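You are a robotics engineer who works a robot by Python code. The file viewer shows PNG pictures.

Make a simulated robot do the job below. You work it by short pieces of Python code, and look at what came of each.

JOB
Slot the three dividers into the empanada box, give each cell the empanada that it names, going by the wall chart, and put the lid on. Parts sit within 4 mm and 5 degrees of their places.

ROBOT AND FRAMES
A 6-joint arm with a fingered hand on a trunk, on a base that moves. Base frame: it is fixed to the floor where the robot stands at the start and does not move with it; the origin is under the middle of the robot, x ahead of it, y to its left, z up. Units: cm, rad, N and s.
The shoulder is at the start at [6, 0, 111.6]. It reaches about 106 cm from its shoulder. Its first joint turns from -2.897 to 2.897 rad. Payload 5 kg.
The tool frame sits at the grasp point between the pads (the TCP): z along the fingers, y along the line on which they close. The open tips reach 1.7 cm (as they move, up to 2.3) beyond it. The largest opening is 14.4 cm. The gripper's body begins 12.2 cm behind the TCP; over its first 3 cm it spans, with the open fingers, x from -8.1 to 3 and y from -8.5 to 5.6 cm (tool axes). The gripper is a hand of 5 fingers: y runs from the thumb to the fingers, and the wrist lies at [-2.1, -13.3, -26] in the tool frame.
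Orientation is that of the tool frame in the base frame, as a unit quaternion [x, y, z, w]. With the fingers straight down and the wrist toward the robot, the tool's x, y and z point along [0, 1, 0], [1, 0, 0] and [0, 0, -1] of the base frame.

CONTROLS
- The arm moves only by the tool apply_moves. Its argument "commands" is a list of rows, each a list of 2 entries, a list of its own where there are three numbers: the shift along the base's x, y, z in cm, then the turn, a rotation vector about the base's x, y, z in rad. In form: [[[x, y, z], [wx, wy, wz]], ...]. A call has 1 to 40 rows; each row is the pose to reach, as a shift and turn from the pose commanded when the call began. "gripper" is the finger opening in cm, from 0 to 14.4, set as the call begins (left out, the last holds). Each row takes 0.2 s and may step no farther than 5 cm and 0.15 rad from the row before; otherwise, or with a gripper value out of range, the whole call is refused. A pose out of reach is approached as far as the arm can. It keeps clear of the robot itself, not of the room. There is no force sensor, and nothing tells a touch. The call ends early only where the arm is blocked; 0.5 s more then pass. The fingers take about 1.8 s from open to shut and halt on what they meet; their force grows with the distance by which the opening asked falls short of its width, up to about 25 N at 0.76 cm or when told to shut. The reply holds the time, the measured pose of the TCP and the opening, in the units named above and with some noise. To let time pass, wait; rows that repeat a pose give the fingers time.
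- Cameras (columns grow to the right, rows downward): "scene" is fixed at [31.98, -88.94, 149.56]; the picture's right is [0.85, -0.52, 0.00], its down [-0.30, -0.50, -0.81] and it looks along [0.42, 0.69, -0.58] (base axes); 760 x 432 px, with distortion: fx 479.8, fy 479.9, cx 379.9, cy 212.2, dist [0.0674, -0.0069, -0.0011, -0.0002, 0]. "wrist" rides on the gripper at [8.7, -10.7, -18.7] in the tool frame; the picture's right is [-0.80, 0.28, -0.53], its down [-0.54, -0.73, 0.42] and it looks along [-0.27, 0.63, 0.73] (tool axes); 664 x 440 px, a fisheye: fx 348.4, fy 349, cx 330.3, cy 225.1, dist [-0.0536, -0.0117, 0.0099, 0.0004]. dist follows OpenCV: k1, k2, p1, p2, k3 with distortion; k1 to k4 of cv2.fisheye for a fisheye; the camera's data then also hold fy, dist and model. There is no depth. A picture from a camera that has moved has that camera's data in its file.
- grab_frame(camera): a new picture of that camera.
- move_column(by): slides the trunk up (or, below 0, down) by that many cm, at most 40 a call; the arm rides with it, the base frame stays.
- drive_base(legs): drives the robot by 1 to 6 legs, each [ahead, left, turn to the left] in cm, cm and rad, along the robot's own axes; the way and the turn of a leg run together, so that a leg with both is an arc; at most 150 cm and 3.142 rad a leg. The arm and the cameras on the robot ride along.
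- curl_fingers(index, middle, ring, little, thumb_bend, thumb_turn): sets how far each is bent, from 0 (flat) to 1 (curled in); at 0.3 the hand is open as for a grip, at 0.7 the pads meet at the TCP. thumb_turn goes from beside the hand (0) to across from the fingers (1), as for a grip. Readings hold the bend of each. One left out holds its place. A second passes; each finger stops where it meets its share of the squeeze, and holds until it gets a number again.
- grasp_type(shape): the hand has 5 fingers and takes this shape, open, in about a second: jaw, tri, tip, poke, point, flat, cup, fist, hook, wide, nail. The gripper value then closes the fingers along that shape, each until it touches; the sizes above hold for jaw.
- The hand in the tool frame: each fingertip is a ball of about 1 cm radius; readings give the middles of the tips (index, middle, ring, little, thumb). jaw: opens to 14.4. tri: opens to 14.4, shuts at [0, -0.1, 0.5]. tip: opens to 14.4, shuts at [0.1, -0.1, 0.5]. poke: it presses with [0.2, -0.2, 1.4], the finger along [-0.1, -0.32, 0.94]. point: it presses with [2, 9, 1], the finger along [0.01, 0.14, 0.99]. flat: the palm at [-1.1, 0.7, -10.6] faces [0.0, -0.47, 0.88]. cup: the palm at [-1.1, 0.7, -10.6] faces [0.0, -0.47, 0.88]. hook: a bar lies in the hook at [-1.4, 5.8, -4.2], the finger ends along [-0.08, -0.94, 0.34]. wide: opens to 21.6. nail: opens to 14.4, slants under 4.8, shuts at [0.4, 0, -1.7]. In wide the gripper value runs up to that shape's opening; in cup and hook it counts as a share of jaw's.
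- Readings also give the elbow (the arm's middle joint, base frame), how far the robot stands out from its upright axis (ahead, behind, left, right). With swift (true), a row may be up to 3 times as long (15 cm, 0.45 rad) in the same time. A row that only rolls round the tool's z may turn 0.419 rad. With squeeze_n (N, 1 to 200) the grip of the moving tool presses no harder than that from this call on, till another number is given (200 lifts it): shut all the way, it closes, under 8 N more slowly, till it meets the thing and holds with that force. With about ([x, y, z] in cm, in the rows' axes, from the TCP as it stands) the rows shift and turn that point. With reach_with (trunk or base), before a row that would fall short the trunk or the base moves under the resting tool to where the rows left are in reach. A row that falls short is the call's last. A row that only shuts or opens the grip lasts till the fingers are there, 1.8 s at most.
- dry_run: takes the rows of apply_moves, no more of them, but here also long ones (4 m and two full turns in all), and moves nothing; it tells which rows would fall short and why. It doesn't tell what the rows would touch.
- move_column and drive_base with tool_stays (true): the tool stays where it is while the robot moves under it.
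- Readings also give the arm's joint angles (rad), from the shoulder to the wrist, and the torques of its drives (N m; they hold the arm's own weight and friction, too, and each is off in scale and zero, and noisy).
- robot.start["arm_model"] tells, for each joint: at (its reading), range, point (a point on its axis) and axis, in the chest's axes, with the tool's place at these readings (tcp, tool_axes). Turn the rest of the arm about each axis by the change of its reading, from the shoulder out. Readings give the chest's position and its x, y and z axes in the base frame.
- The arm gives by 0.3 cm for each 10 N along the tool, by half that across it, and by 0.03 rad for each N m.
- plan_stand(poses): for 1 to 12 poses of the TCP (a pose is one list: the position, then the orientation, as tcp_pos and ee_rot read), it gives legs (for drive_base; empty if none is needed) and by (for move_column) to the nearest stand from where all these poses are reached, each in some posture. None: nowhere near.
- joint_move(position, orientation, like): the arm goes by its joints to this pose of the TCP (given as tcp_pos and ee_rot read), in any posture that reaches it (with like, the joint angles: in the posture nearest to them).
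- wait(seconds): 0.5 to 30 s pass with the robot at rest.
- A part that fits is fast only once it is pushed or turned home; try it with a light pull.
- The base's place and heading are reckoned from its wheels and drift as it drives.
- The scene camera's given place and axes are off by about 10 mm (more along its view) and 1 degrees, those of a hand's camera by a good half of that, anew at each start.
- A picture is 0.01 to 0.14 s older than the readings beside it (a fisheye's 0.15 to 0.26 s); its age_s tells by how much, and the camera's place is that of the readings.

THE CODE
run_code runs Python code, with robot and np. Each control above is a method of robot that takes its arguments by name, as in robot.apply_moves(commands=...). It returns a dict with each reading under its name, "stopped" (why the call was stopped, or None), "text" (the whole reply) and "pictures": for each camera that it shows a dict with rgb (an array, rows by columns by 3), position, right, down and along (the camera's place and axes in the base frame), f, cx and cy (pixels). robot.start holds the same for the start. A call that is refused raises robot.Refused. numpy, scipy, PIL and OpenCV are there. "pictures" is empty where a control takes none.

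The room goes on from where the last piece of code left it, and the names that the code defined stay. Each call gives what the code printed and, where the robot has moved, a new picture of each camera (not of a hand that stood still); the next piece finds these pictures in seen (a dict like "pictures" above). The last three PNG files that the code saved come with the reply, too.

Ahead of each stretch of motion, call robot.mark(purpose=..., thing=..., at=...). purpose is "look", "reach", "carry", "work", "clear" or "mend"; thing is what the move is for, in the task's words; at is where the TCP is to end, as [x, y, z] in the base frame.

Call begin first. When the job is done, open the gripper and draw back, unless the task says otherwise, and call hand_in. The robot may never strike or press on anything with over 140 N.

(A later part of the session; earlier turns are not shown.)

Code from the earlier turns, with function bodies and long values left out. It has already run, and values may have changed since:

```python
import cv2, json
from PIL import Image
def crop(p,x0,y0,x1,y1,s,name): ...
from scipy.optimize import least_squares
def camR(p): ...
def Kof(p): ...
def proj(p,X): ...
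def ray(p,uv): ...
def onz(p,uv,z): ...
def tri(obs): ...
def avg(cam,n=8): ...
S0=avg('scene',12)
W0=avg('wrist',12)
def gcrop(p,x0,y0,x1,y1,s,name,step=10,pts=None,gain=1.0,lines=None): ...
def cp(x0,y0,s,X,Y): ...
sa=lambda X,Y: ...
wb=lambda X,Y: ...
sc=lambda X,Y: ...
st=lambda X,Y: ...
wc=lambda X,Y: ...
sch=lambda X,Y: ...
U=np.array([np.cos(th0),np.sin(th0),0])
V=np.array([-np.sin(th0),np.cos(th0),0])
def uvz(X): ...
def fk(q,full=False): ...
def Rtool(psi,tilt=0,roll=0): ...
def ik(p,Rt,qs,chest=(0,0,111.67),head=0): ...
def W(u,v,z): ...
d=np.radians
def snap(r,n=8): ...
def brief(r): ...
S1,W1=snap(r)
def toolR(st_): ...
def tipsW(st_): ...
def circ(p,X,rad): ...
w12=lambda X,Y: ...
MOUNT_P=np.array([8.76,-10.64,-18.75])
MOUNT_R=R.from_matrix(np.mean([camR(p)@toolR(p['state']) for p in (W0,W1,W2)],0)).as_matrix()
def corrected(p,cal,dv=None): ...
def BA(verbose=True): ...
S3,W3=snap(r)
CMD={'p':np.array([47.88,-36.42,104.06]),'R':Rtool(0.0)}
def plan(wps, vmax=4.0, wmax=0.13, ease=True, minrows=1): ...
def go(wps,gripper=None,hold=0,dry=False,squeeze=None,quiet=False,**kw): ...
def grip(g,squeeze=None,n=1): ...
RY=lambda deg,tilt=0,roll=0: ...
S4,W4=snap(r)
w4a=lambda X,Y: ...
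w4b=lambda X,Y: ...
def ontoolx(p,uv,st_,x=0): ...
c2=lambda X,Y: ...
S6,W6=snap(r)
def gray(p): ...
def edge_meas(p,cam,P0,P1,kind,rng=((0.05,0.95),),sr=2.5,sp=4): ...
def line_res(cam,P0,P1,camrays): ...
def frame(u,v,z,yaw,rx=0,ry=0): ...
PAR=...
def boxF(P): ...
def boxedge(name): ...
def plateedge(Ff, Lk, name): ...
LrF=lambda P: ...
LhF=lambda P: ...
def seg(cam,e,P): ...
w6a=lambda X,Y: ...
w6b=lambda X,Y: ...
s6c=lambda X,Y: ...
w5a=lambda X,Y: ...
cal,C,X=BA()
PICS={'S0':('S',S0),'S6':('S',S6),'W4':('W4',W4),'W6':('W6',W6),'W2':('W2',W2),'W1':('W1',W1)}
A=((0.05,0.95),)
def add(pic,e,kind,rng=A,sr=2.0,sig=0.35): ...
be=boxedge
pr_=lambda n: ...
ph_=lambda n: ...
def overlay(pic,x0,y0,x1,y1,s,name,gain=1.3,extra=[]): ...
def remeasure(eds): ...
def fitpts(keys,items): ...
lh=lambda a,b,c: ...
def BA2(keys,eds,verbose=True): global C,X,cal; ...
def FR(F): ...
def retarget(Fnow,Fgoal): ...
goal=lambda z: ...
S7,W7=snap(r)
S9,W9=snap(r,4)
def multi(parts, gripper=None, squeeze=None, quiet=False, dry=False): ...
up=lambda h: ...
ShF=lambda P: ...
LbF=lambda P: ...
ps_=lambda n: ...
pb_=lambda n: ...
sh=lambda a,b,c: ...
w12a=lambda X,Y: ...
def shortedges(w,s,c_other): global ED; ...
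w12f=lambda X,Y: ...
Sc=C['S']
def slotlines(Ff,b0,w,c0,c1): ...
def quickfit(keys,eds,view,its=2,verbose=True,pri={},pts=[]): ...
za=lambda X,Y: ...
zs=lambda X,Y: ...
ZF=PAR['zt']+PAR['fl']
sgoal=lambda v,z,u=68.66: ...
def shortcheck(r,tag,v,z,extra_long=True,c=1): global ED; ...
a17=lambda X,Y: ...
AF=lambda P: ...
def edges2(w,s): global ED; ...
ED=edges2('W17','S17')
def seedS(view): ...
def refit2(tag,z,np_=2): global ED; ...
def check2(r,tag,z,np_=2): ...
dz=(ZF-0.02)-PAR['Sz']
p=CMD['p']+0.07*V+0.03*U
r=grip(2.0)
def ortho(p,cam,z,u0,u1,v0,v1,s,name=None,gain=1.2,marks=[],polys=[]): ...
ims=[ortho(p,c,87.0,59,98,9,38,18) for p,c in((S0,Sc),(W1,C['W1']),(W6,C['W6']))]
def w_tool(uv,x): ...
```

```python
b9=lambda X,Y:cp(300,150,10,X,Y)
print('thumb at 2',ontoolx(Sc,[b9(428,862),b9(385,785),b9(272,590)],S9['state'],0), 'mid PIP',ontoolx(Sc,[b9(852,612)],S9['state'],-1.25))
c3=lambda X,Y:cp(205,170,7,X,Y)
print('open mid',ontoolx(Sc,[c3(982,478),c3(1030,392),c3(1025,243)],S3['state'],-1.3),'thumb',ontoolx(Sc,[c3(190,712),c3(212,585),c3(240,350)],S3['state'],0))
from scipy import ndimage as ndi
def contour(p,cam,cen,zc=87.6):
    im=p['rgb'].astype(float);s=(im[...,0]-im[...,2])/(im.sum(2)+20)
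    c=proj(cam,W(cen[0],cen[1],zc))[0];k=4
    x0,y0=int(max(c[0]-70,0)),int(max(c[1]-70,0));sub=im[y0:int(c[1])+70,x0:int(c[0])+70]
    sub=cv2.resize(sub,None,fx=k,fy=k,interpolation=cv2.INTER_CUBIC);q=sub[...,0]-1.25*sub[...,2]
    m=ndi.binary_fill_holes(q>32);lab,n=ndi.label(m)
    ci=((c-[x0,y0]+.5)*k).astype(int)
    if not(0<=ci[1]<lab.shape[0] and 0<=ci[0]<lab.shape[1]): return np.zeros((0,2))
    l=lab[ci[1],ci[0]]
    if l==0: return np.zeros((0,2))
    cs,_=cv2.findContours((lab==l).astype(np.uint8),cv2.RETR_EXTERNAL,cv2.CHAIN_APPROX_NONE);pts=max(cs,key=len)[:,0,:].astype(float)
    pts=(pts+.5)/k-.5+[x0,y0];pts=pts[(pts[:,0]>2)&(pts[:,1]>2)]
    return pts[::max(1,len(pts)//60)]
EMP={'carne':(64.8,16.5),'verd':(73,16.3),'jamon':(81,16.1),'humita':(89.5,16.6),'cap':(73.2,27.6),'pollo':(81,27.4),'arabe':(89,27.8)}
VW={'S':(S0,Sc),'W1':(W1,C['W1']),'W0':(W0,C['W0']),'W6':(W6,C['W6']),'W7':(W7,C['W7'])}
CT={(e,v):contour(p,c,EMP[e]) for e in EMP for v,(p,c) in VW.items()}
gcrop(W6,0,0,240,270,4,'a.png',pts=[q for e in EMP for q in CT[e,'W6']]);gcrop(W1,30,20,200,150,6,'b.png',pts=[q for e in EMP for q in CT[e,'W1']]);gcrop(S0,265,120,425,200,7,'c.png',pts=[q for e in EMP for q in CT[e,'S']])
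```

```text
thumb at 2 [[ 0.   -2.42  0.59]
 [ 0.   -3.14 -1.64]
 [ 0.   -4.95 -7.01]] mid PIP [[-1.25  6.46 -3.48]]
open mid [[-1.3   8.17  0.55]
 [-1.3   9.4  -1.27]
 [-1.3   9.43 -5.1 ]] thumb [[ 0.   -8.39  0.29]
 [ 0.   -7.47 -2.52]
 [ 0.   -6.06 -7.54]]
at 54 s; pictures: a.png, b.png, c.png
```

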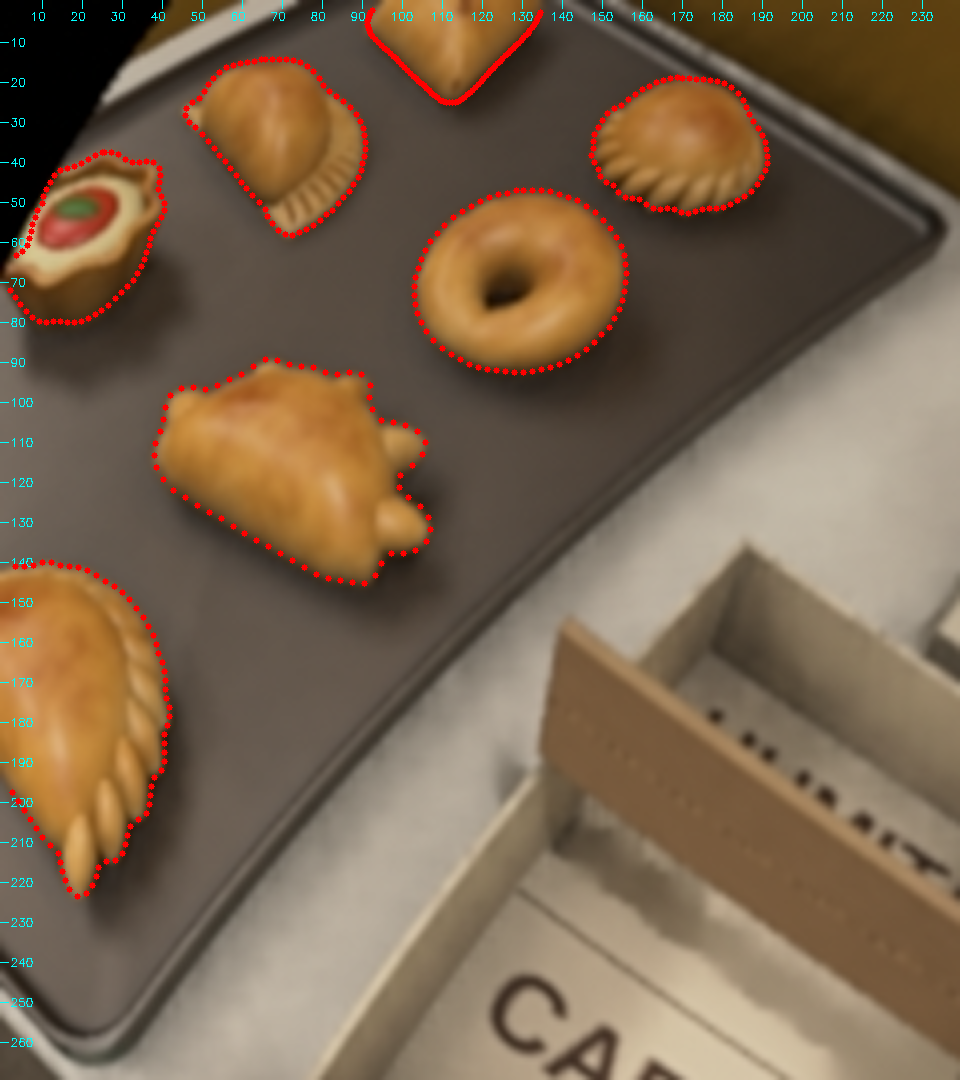

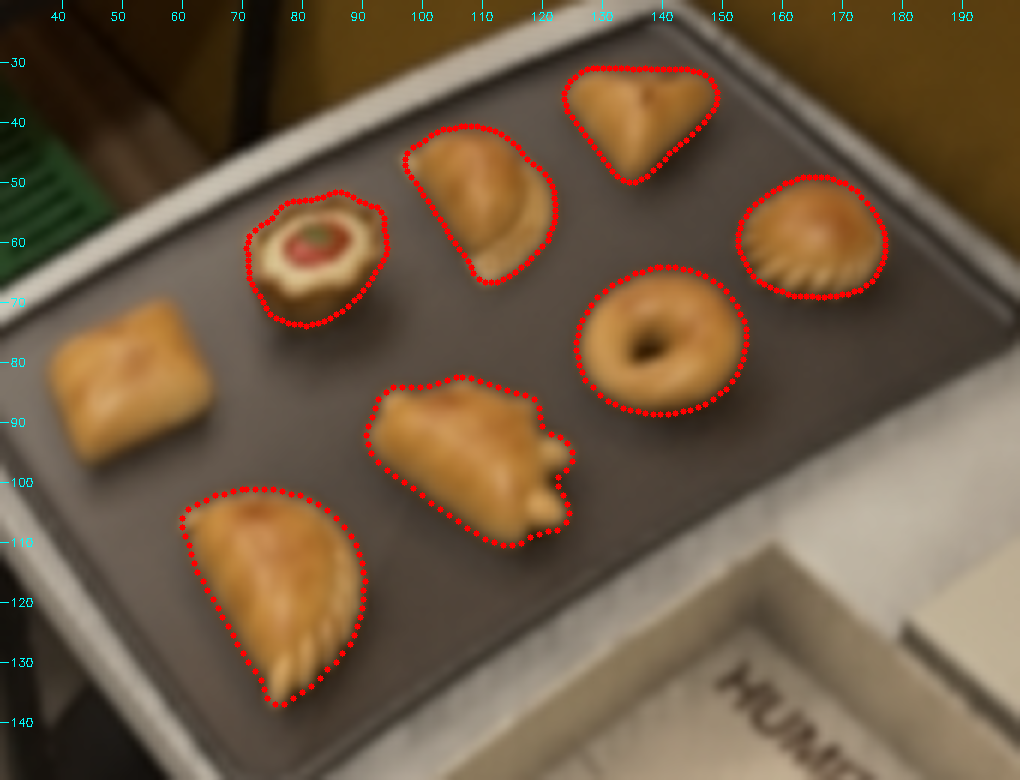

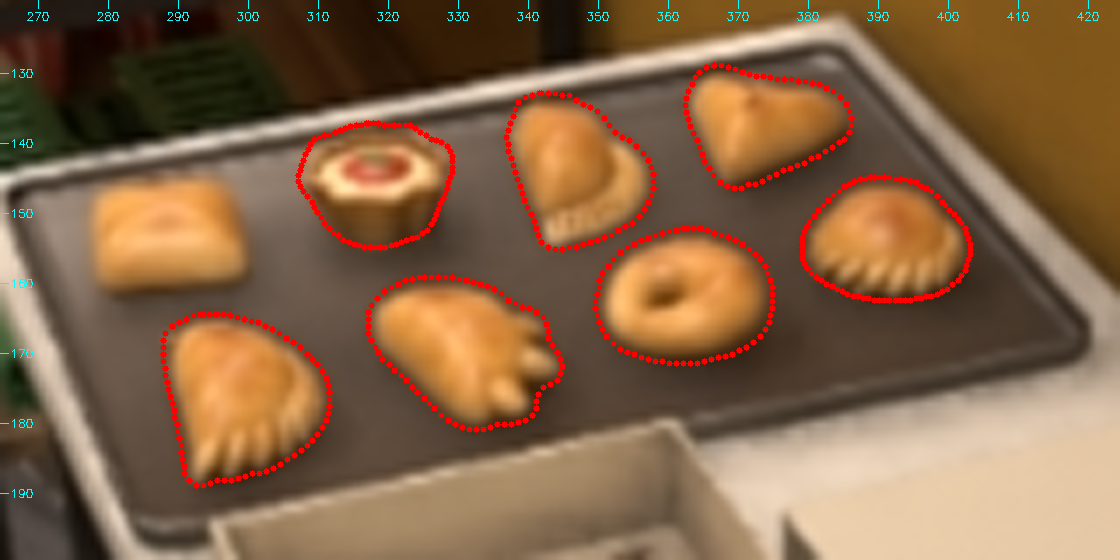

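```python
BIAS={'S':1.0,'W1':0.7,'W0':0.7,'W6':0.6,'W7':0.6}
M3=np.c_[U,V,[0,0,1]]
def silres(e,spheres,views):
    Cn=spheres[:,:3]@M3.T;rad=spheres[:,3];out=[]
    for v in views:
        pts=CT[e,v];cam=VW[v][1]
        if len(pts)==0: continue
        rv=RAYS[e,v];D=Cn-cam['position'];t=rv@D.T;dist=np.sqrt(np.maximum((D**2).sum(1)[None]-t**2,1e-9))-rad[None]
        out.append(dist.min(1)-BIAS.get(v,0.6)*np.linalg.norm(D.mean(0))/cam['f'])
    return np.concatenate(out)
RAYS={k:(ray(VW[k[1]][1],p) if len(p) else None) for k,p in CT.items()}
ang=np.linspace(0,2*np.pi,90,endpoint=False)
def ring(u,v,z,Rr,r): return np.c_[u+Rr*np.cos(ang),v+Rr*np.sin(ang),np.full(90,z),np.full(90,r)]
def m_jamon(x): return ring(*x)
def m_humita(x):
    u,v,z1,R1,z2,r2=x;return np.r_[ring(u,v,z1,R1,0.45),[[u,v,z2,r2]]]
def m_cap(x):
    u,v,z0,R0,z1,R1=x;return np.concatenate([ring(u,v,z0+(z1-z0)*t,R0+(R1-R0)*t,0.15) for t in np.linspace(0,1,12)])
def fitm(e,m,x0,views):
    s=least_squares(lambda x:silres(e,m(x),views),x0,loss='soft_l1',f_scale=0.08);print(e,s.x,'rms',np.sqrt(np.mean(s.fun**2)).round(3));return s.x
AV=['S','W1','W0','W6','W7']
xj=fitm('jamon',m_jamon,[81,16,87.4,1.9,1.1],AV)
xh=fitm('humita',m_humita,[89.5,16.6,86.9,2.4,87,2.1],AV)
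xc=fitm('cap',m_cap,[73.2,27.6,86.4,1.7,89.4,2.6],['S','W1','W0'])
def m_moon(x,rr=0.35):
    u,v,yaw,z1,a,b,zb,rb,ob,lb=x  # u,v: middle of the straight edge; rim arc a (along), b (across); body: spheres along the chord
    t=np.linspace(0,np.pi,50);A_=np.c_[(b-rr)*np.sin(t)+rr,(a-rr)*np.cos(t),np.full(50,z1),np.full(50,rr)]
    s=np.linspace(-.97,.97,41);k=np.sqrt(1-s*s);B_=np.c_[ob*k+rr*(1-k),lb*s,z1+(zb-z1)*k,rb*k]
    Z=np.r_[A_,B_];c,s_=np.cos(yaw),np.sin(yaw);return np.c_[u+c*Z[:,0]-s_*Z[:,1],v+s_*Z[:,0]+c*Z[:,1],Z[:,2:]]
xp=fitm('pollo',lambda x:m_moon(x,0.2),[79.2,27.5,-0.17,86.6,4.4,4.6,87.3,1.6,1.6,3.3],AV)
xk=fitm('carne',m_moon,[62.8,16.6,-0.17,87,4.5,4.7,87.3,1.7,1.7,3.8],['S','W1','W0'])
def m_arabe(x):
    u,v,yaw,Rr,z1,r1,z2,r2=x;out=[]
    V3=[np.array([u+Rr*np.cos(yaw+k*2*np.pi/3),v+Rr*np.sin(yaw+k*2*np.pi/3),z1,r1]) for k in range(3)];top=np.array([u,v,z2,r2])
    for t in np.linspace(0,1,25):
        for k in range(3): out+= [V3[k]*(1-t)+V3[(k+1)%3]*t,V3[k]*(1-t)+top*t]
    return np.array(out)
xa=fitm('arabe',m_arabe,[89,27.8,d(-130),3.8,86.9,0.5,87.5,1.5],['S','W1','W0','W6'])
print('arabe top',uvz(tri([(Sc,cp(265,120,9,967,130)),(C['W1'],cp(30,20,6,645,95))])[0]))
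```

```text
jamon [81.05 15.75 87.75  1.45  1.39] rms 0.154
humita [89.25 16.9  87.51  2.   87.65  2.11] rms 0.309
cap [73.16 27.23 86.92  1.55 89.03  2.52] rms 0.23
pollo [79.28 27.4  -0.18 86.87  4.38  4.17 87.91  1.64  1.33  3.56] rms 0.244
carne [62.77 16.73 -0.11 86.93  4.13  4.17 87.57  1.94  1.88  2.86] rms 0.227
arabe [88.66 27.44 -2.27  4.43 87.08 -0.17 88.7   0.44] rms 0.231
arabe top [[88.58 27.36 88.66]]
at 54 s; pictures: none, as the robot has not moved
```

```python
for v in AV:
    rr=silres('jamon',m_jamon(xj),[v]);print(v,len(rr),rr.mean().round(2),rr.std().round(2),np.round(rr[::5],2))
print(proj(Sc,W(*xj[:3])),CT['jamon','S'].mean(0),proj(C['W6'],W(*xj[:3])),CT['jamon','W6'].mean(0))
```

```text
S 66 0.04 0.07 [ 0.1  -0.06 -0.02  0.03  0.15  0.03 -0.03 -0.06  0.01  0.13  0.09  0.07  0.05  0.1 ]
W1 61 -0.15 0.07 [-0.07 -0.12 -0.09 -0.09 -0.25 -0.31 -0.22 -0.12 -0.08 -0.16 -0.21 -0.16 -0.08]
W0 69 -0.03 0.1 [ 0.06  0.08  0.17  0.13 -0.02 -0.15 -0.21 -0.13 -0.05 -0.02 -0.09 -0.1  -0.04  0.04]
W6 63 0.06 0.07 [ 0.11  0.03  0.06  0.04 -0.03 -0.06 -0.01  0.09  0.12  0.16  0.13  0.07  0.11]
W7 63 0.1 0.24 [-0.2  -0.24 -0.05  0.13  0.22  0.3   0.35  0.42  0.39  0.25 -0.01 -0.16 -0.19]
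[[362.3 162. ]] [362.44 162.01] [[128.99  69.59]] [129.82  69.98]
at 54 s; pictures: none, as the robot has not moved
```

```python
robot.mark(purpose='reach',thing='carne empanada',at=W(64.9,16.4,88.3).round(1).tolist())
r=multi([([up(3.3)],dict(vmax=1.5,ease=False))],quiet=True)
r=multi([([(W(64.9,-12.5,95),RY(-81)),(W(64.9,10,96),RY(-24)),(W(64.9,16.4,93.5),RY(-9.5))],dict(vmax=4,wmax=0.135))],gripper=5.4)
S22,W22=snap(r)
gcrop(W22,0,0,460,440,3,'a.png',gain=1.2,pts=proj(corrected(W22,cal),tipsW(r)))
gcrop(S22,285,165,435,310,8,'c.png',gain=1.2)
```

```text
{'stopped': None, 'time_s': 58.1, 'tcp_pos': [66.61, 7.25, 93.4], 'ee_rot': [0.807, 0.591, 0.0, 0.0], 'gripper_width': 5.22, 'joint angles': [-0.316, -0.209, 0.0, 2.208, -0.792, 0.794, 0.791], 'robot x, y, heading': [13.12, -2.12, -0.005], 'chest position': [13.45, -1.87, 97.45]}
tips [[1.18, 3.62, 0.64], [-1.21, 3.67, 0.61], [-3.47, -1.08, -7.73], [-5.12, -1.19, -8.75], [0.03, -3.88, 0.36]] [0.55, 0.55, 0.95, 0.96, 0.55, 1.0]
uvz [64.92 16.56 93.4 ] err [ 0.05  0.16 -0.1 ] [0.0, 0.0, 0.0006] 12 rows
at 58 s; pictures: scene, wrist, a.png, c.png
```

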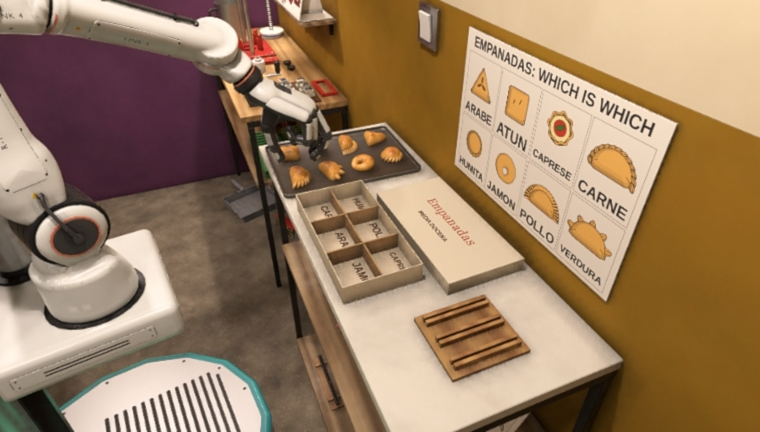

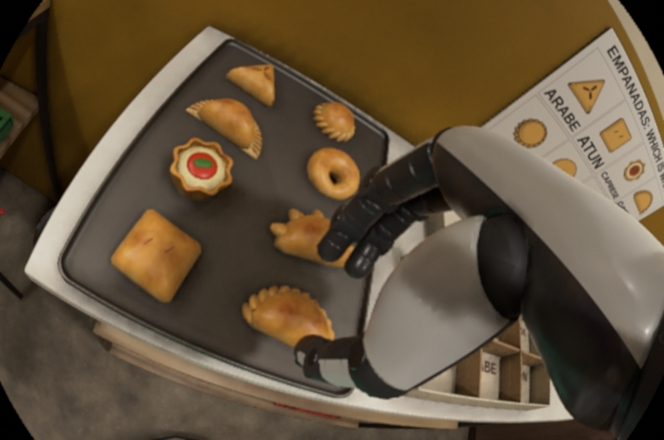

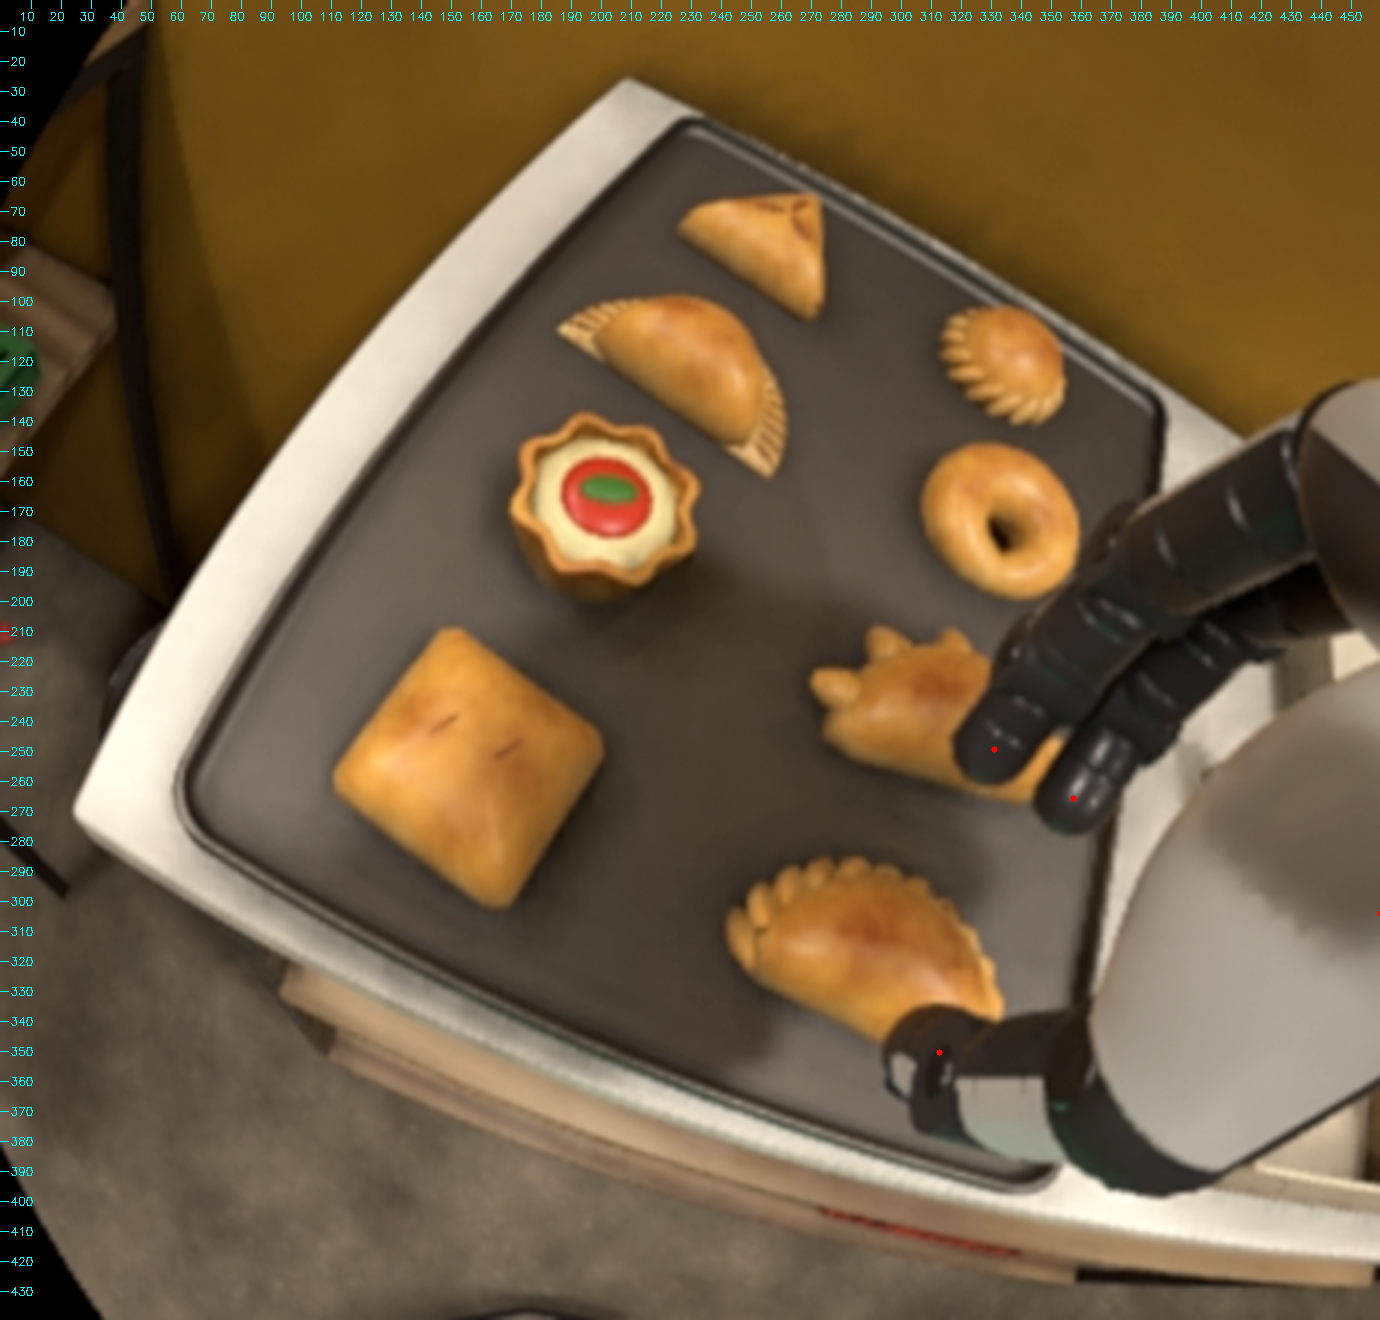

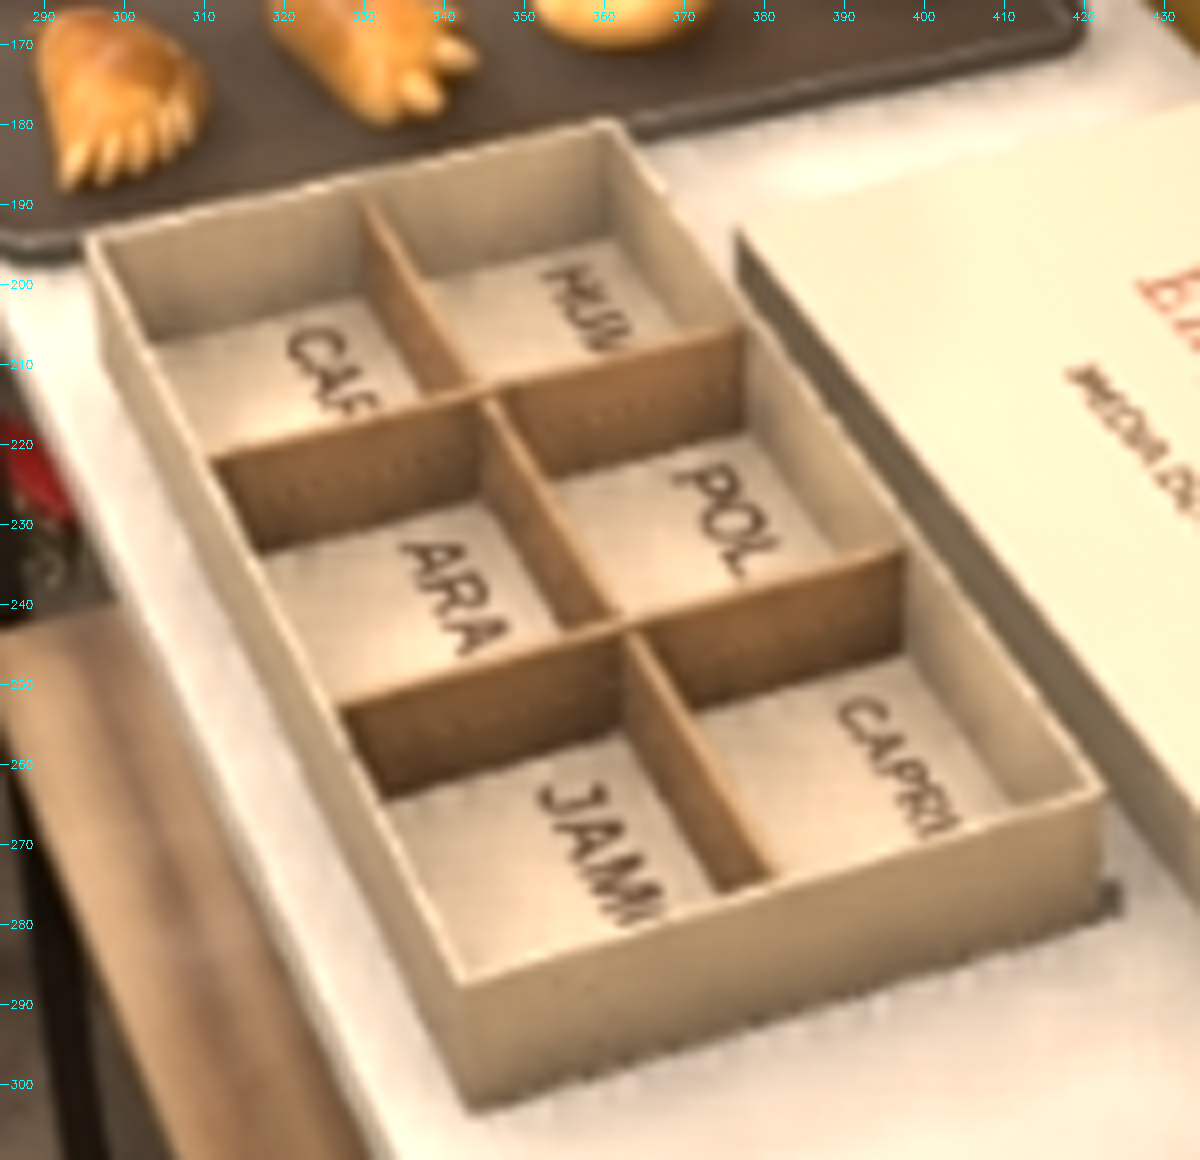

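```python
PICS['S22']=('S',S22)
PAR.update(Bv=-15.93,Byaw=0.,Bz=0.,Av=-5.66,Ayaw=0.,Az=0.)
BF=lambda P:frame(P['bu'],P['Bv'],P['zt']+P['fl']+P['Bz'],P['Byaw']-np.pi/2)
def gridcheck(pic):
    global ED;ED=[]
    add(pic,be('R_rim'),'bright',A,1.5);add(pic,be('N_rim'),'bright',A,1.5);add(pic,be('F_rim'),'bright',((0.4,0.95),),1.5,0.6);add(pic,be('L_rim'),'bright',A,1.5,0.7)
    for F_ in(AF,BF): add(pic,plateedge(F_,'Ls','top_c'),'bright',((0.05,0.42),(0.58,0.9)),1.5);add(pic,plateedge(F_,'Ls','bot_p'),'step',((0.05,0.3),(0.55,0.85)),1.5)
    add(pic,pb_('top_c'),'bright',((0.05,0.28),(0.4,0.6),(0.72,0.92)),1.5)
    keys=['bu','bv','byaw','Av','Ayaw','Az','Bv','Byaw','Bz','Lbu','Lbyaw']
    for it in range(2):
        remeasure(ED)
        def f(x):
            P=dict(PAR);P.update(zip(keys,x));return np.concatenate([line_res(Sc,*e['e'](P),e['rays'])/e['sig'] for e in ED if len(e['rays'])]+[[P['Az']/0.1,P['Bz']/0.1]])
        s=least_squares(f,[PAR[k] for k in keys],loss='soft_l1');PAR.update(zip(keys,s.x))
    print({k:round(PAR[k],3) for k in keys})
gridcheck('S22')
a22=lambda X,Y:cp(0,0,3,X,Y)
c22=corrected(W22,cal)
print('table corners',proj(c22,X['tNL']),a22(73,811),proj(c22,X['tFL']),a22(627,77))
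VW['W22']=(W22,c22);BIAS.update(W22=0.7,W1=0.3,W6=0.8)
for e in EMP: CT[e,'W22']=contour(W22,c22,EMP[e]);RAYS[e,'W22']=ray(c22,CT[e,'W22'])
k=CT['carne','W22'];k=k[~((k[:,1]>333)&(k[:,0]>293))];CT['carne','W22']=k;RAYS['carne','W22']=ray(c22,k)
AV=['S','W1','W6','W22']
xj=fitm('jamon',m_jamon,xj,AV);xh=fitm('humita',m_humita,[89.5,16.6,86.9,2.4,87,2.1],AV);xc=fitm('cap',m_cap,xc,['S','W1','W22'])
xp=fitm('pollo',lambda x:m_moon(x,0.2),xp,AV);xk=fitm('carne',m_moon,xk,['S','W1','W22']);xa=fitm('arabe',m_arabe,[88.66,27.44,-2.27,3.8,86.9,0.4,88.2,0.6],AV)
ims=[ortho(p,c,87.0,59,98,9,38,24) for p,c in((W22,c22),(W1,C['W1']))]
Image.fromarray(np.hstack(ims)).save('b.png')
```

```text
{'bu': np.float64(68.626), 'bv': np.float64(-10.772), 'byaw': np.float64(-0.005), 'Av': np.float64(-5.576), 'Ayaw': np.float64(-0.005), 'Az': np.float64(0.017), 'Bv': np.float64(-15.788), 'Byaw': np.float64(-0.002), 'Bz': np.float64(-0.016), 'Lbu': np.float64(68.661), 'Lbyaw': np.float64(-0.007)}
table corners [[ 27.52 273.86]] [ 24. 270.] [[209.39  25.75]] [208.67  25.33]
jamon [81.11 15.8  87.7   1.48  1.39] rms 0.084
humita [89.63 16.98 87.25  2.24 87.61  2.03] rms 0.248
cap [73.42 28.12 86.47  1.61 88.53  2.53] rms 0.148
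pollo [79.5  28.   -0.18 86.6   4.34  4.14 87.75  1.68  1.34  3.04] rms 0.207
carne [62.54 16.85 -0.16 86.89  4.02  4.48 87.24  2.09  2.34  3.15] rms 0.185
arabe [89.57 28.18 -2.28  5.38 87.14 -0.1  88.56 -0.06] rms 0.078
at 58 s; pictures: b.png
```

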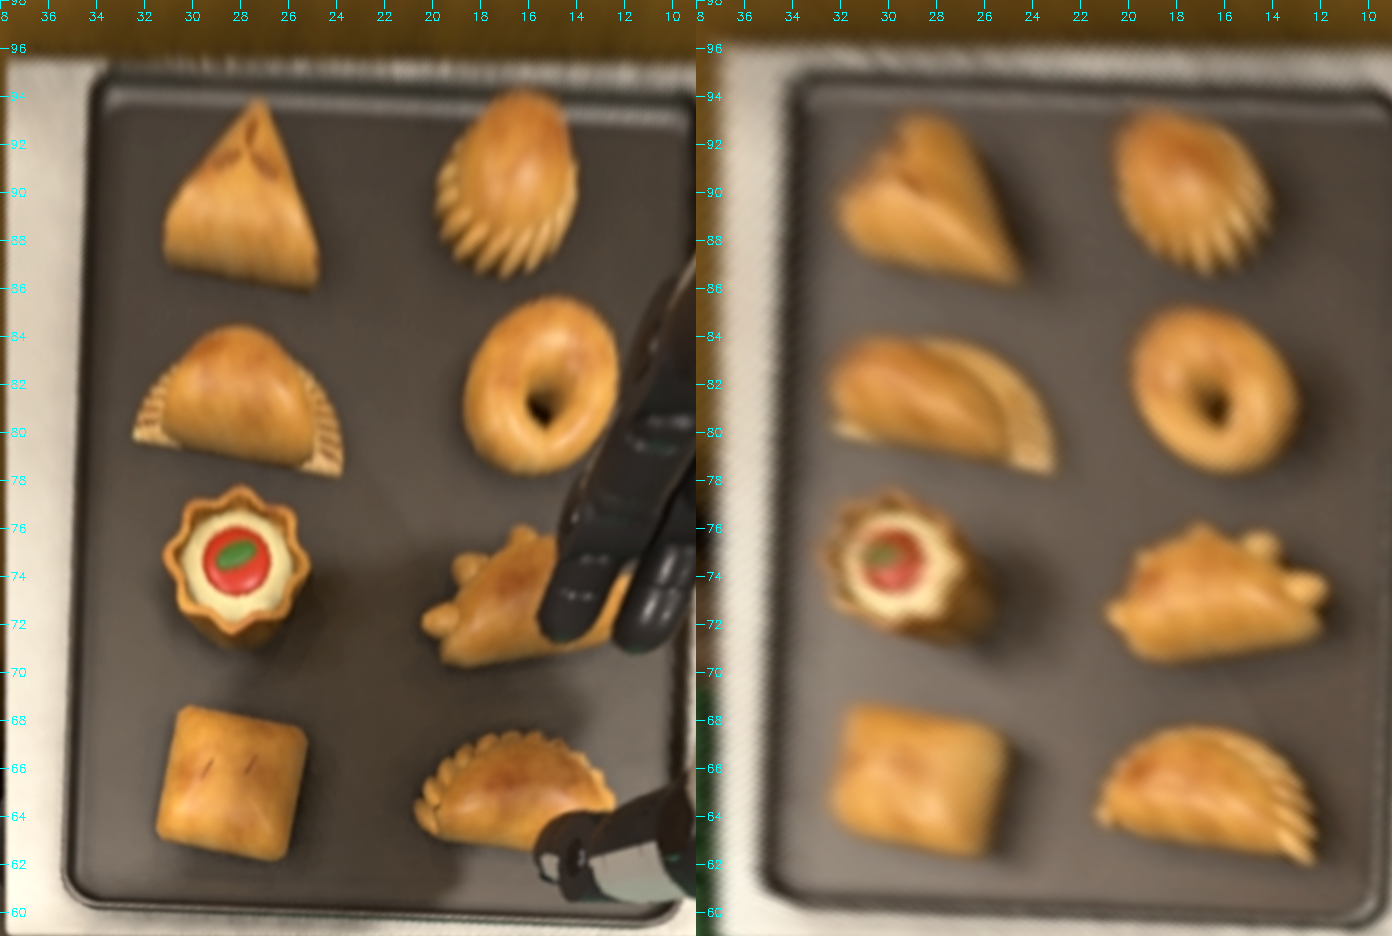

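```python
gp=W(64.99,16.19,88.32);Rg=RY(-10,-8)
robot.mark(purpose='reach',thing='carne empanada',at=gp.round(1).tolist())
r=go([(gp+[0,0,2.2],Rg),(gp,Rg)],gripper=4.9,vmax=1.5,wmax=0.06)
S23,W23=snap(r,4)
gcrop(W23,180,160,440,420,5,'a.png',gain=1.4,pts=proj(corrected(W23,cal),tipsW(r)))
gcrop(S23,265,130,365,205,10,'c.png',gain=1.3,pts=proj(Sc,tipsW(r)))
print(uvz(tipsW(r)))
```

```text
{'stopped': None, 'time_s': 59.8, 'tcp_pos': [66.63, 7.15, 88.6], 'ee_rot': [0.807, 0.586, 0.038, 0.053], 'gripper_width': 5.02, 'joint angles': [-0.375, -0.188, 0.0, 2.372, -1.185, 0.639, 1.318], 'robot x, y, heading': [13.12, -2.12, -0.005], 'chest position': [13.41, -1.88, 97.46]}
tips [[1.18, 3.52, 0.58], [-1.13, 3.46, 0.62], [-3.47, -1.08, -7.73], [-5.24, -1.24, -8.81], [-0.08, -3.44, 0.4]] [0.56, 0.57, 0.95, 0.96, 0.55, 1.0]
uvz [64.96 16.47 88.6 ] err [0.01 0.28 0.28] [0.0021, 0.0088, 0.0012] 6 rows
[[68.67 17.01 88.48]
 [68.22 14.75 88.44]
 [62.31 13.41 96.13]
 [61.71 11.72 97.18]
 [61.64 16.97 87.76]]
at 60 s; pictures: scene, wrist, a.png, c.png
```

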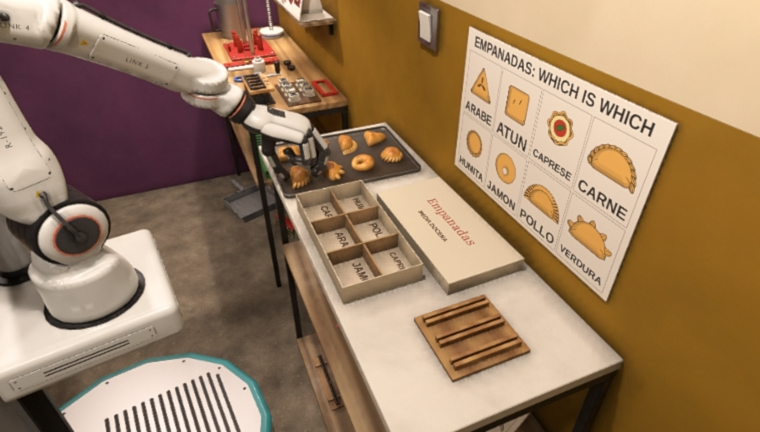

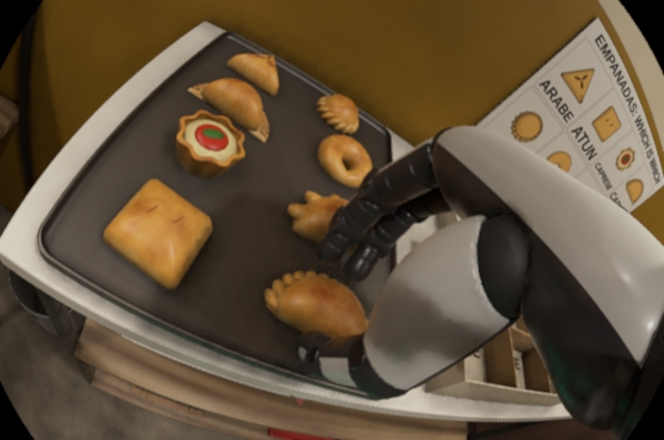

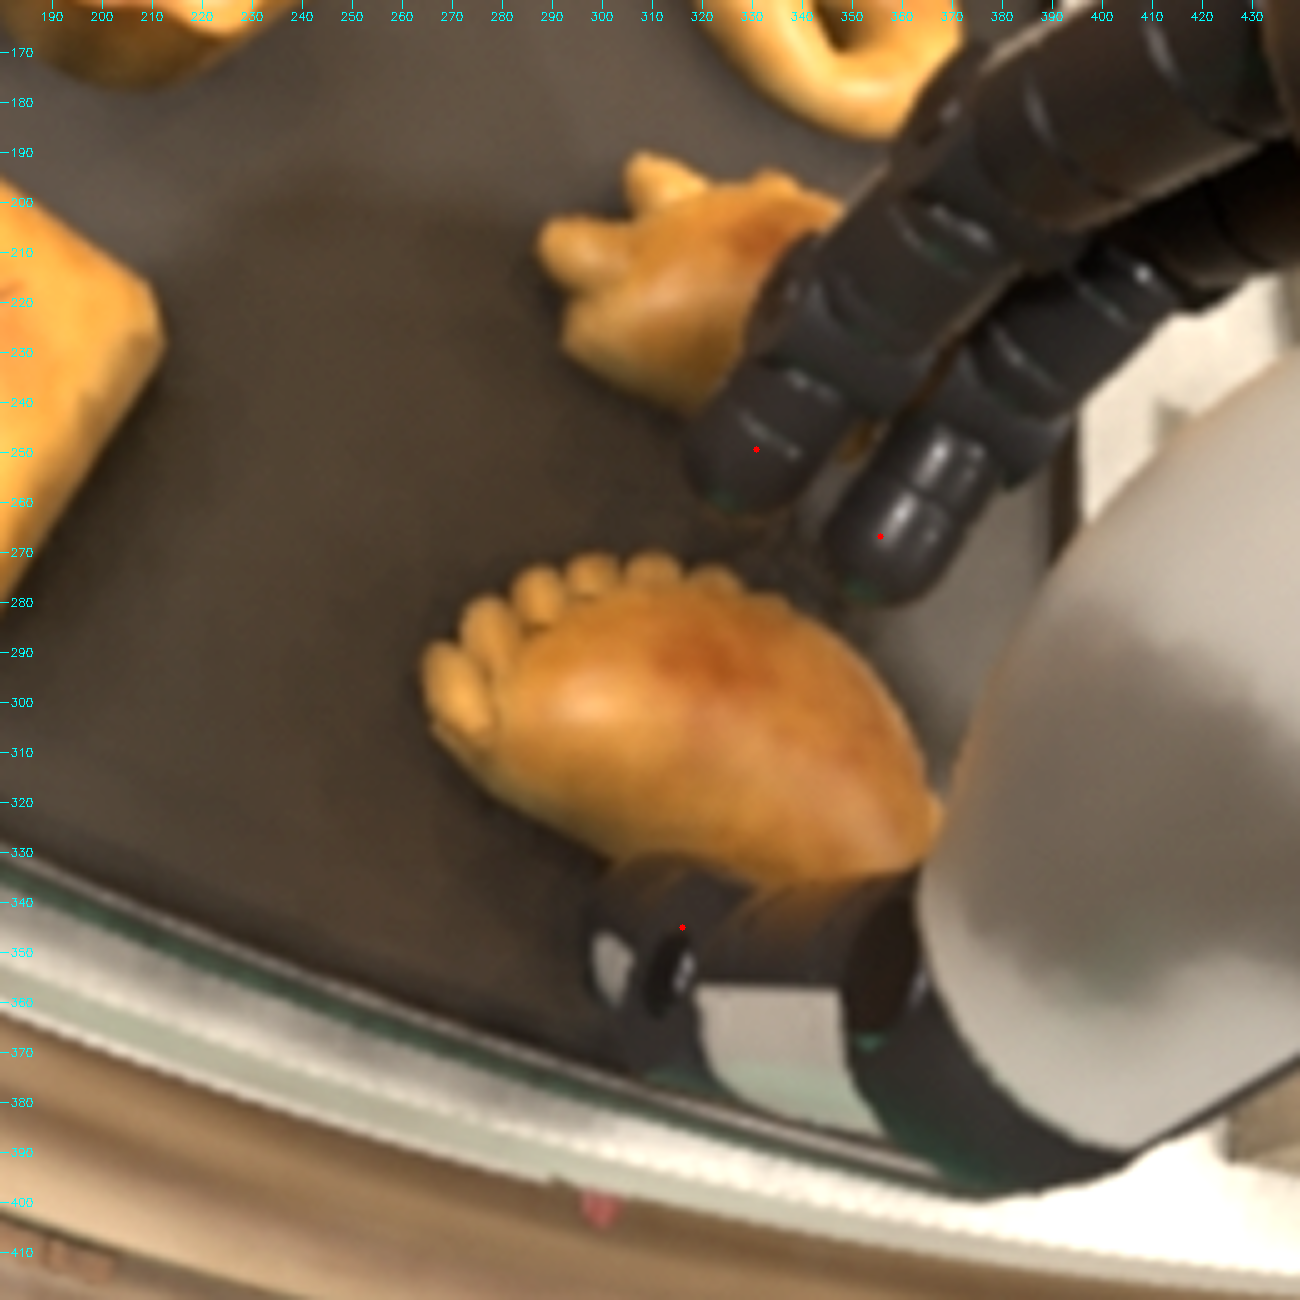

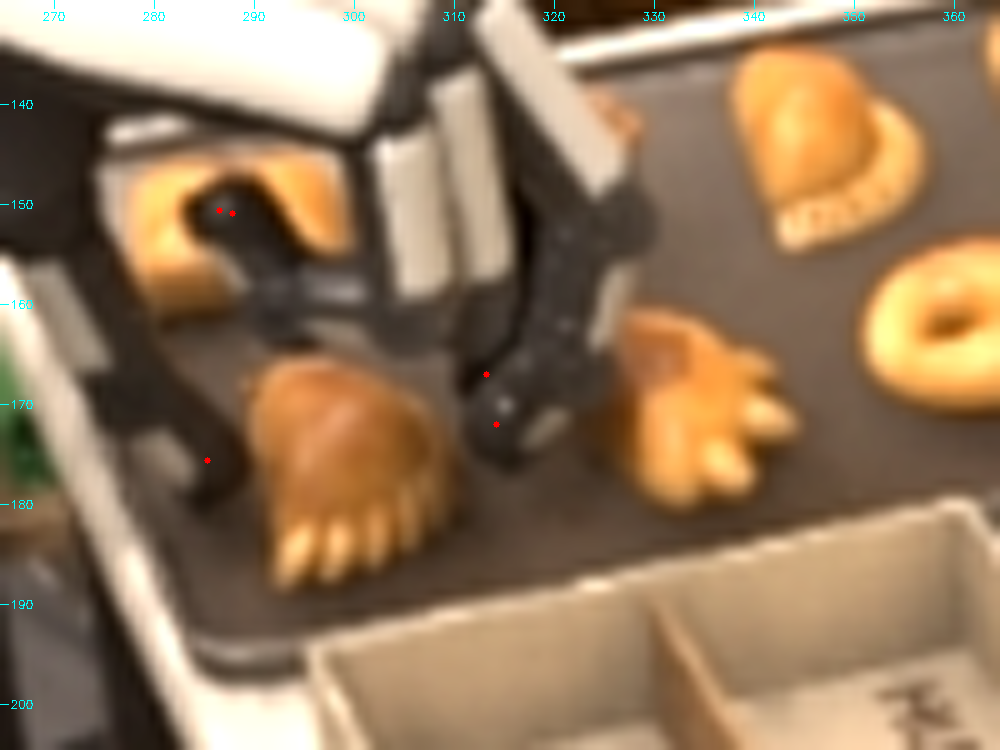

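```python
print(r['joint torques'],S22['state']['joint torques'])
r=go([(CMD['p']+[0,0,-0.25]-0.15*V,CMD['R'])])
print(r['joint torques'])
r=grip(0,squeeze=8)
S24,W24=snap(r,4)
gcrop(W24,180,160,440,420,5,'a.png',gain=1.4,pts=proj(corrected(W24,cal),tipsW(r)))
gcrop(S24,265,130,365,205,10,'c.png',gain=1.3,pts=proj(Sc,tipsW(r)))
print(uvz(tipsW(r)))
```

```text
[1.24, -11.14, -1.92, -12.0, -1.11, -0.68, -0.1] [0.75, -16.2, -1.47, -16.68, -1.29, -1.71, 0.07]
{'stopped': None, 'time_s': 60.5, 'tcp_pos': [66.63, 7.13, 88.61], 'ee_rot': [0.808, 0.586, 0.037, 0.05], 'gripper_width': 5.0, 'joint angles': [-0.368, -0.188, 0.0, 2.37, -1.169, 0.632, 1.304], 'robot x, y, heading': [13.12, -2.12, -0.005], 'chest position': [13.53, -1.94, 97.65]}
tips [[1.18, 3.52, 0.58], [-1.13, 3.46, 0.62], [-3.47, -1.08, -7.73], [-5.24, -1.24, -8.81], [-0.08, -3.44, 0.4]] [0.56, 0.57, 0.95, 0.96, 0.56, 1.0]
uvz [64.96 16.45 88.61] err [0.03 0.41 0.54] [0.0058, 0.014, 0.0001] 1 rows
[1.36, -8.6, -2.23, -9.85, -1.05, -0.42, -0.19]
{'stopped': None, 'time_s': 62.0, 'tcp_pos': [66.62, 7.11, 88.63], 'ee_rot': [0.807, 0.586, 0.042, 0.053], 'gripper_width': 3.42, 'joint angles': [-0.372, -0.192, 0.0, 2.377, -1.189, 0.628, 1.325], 'robot x, y, heading': [13.13, -2.12, -0.005], 'chest position': [13.52, -1.94, 97.64]}
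tips [[1.28, 2.39, 0.67], [-1.19, 2.76, 0.57], [-3.49, -1.08, -8.47], [-5.11, -1.12, -9.4], [-0.09, -3.23, 0.38]] [0.62, 0.61, 0.98, 0.99, 0.59, 1.0]
[[67.6  17.27 88.3 ]
 [67.52 14.77 88.43]
 [62.17 13.32 96.86]
 [61.72 11.75 97.76]
 [61.84 16.88 87.82]]
at 62 s; pictures: scene, wrist, a.png, c.png
```

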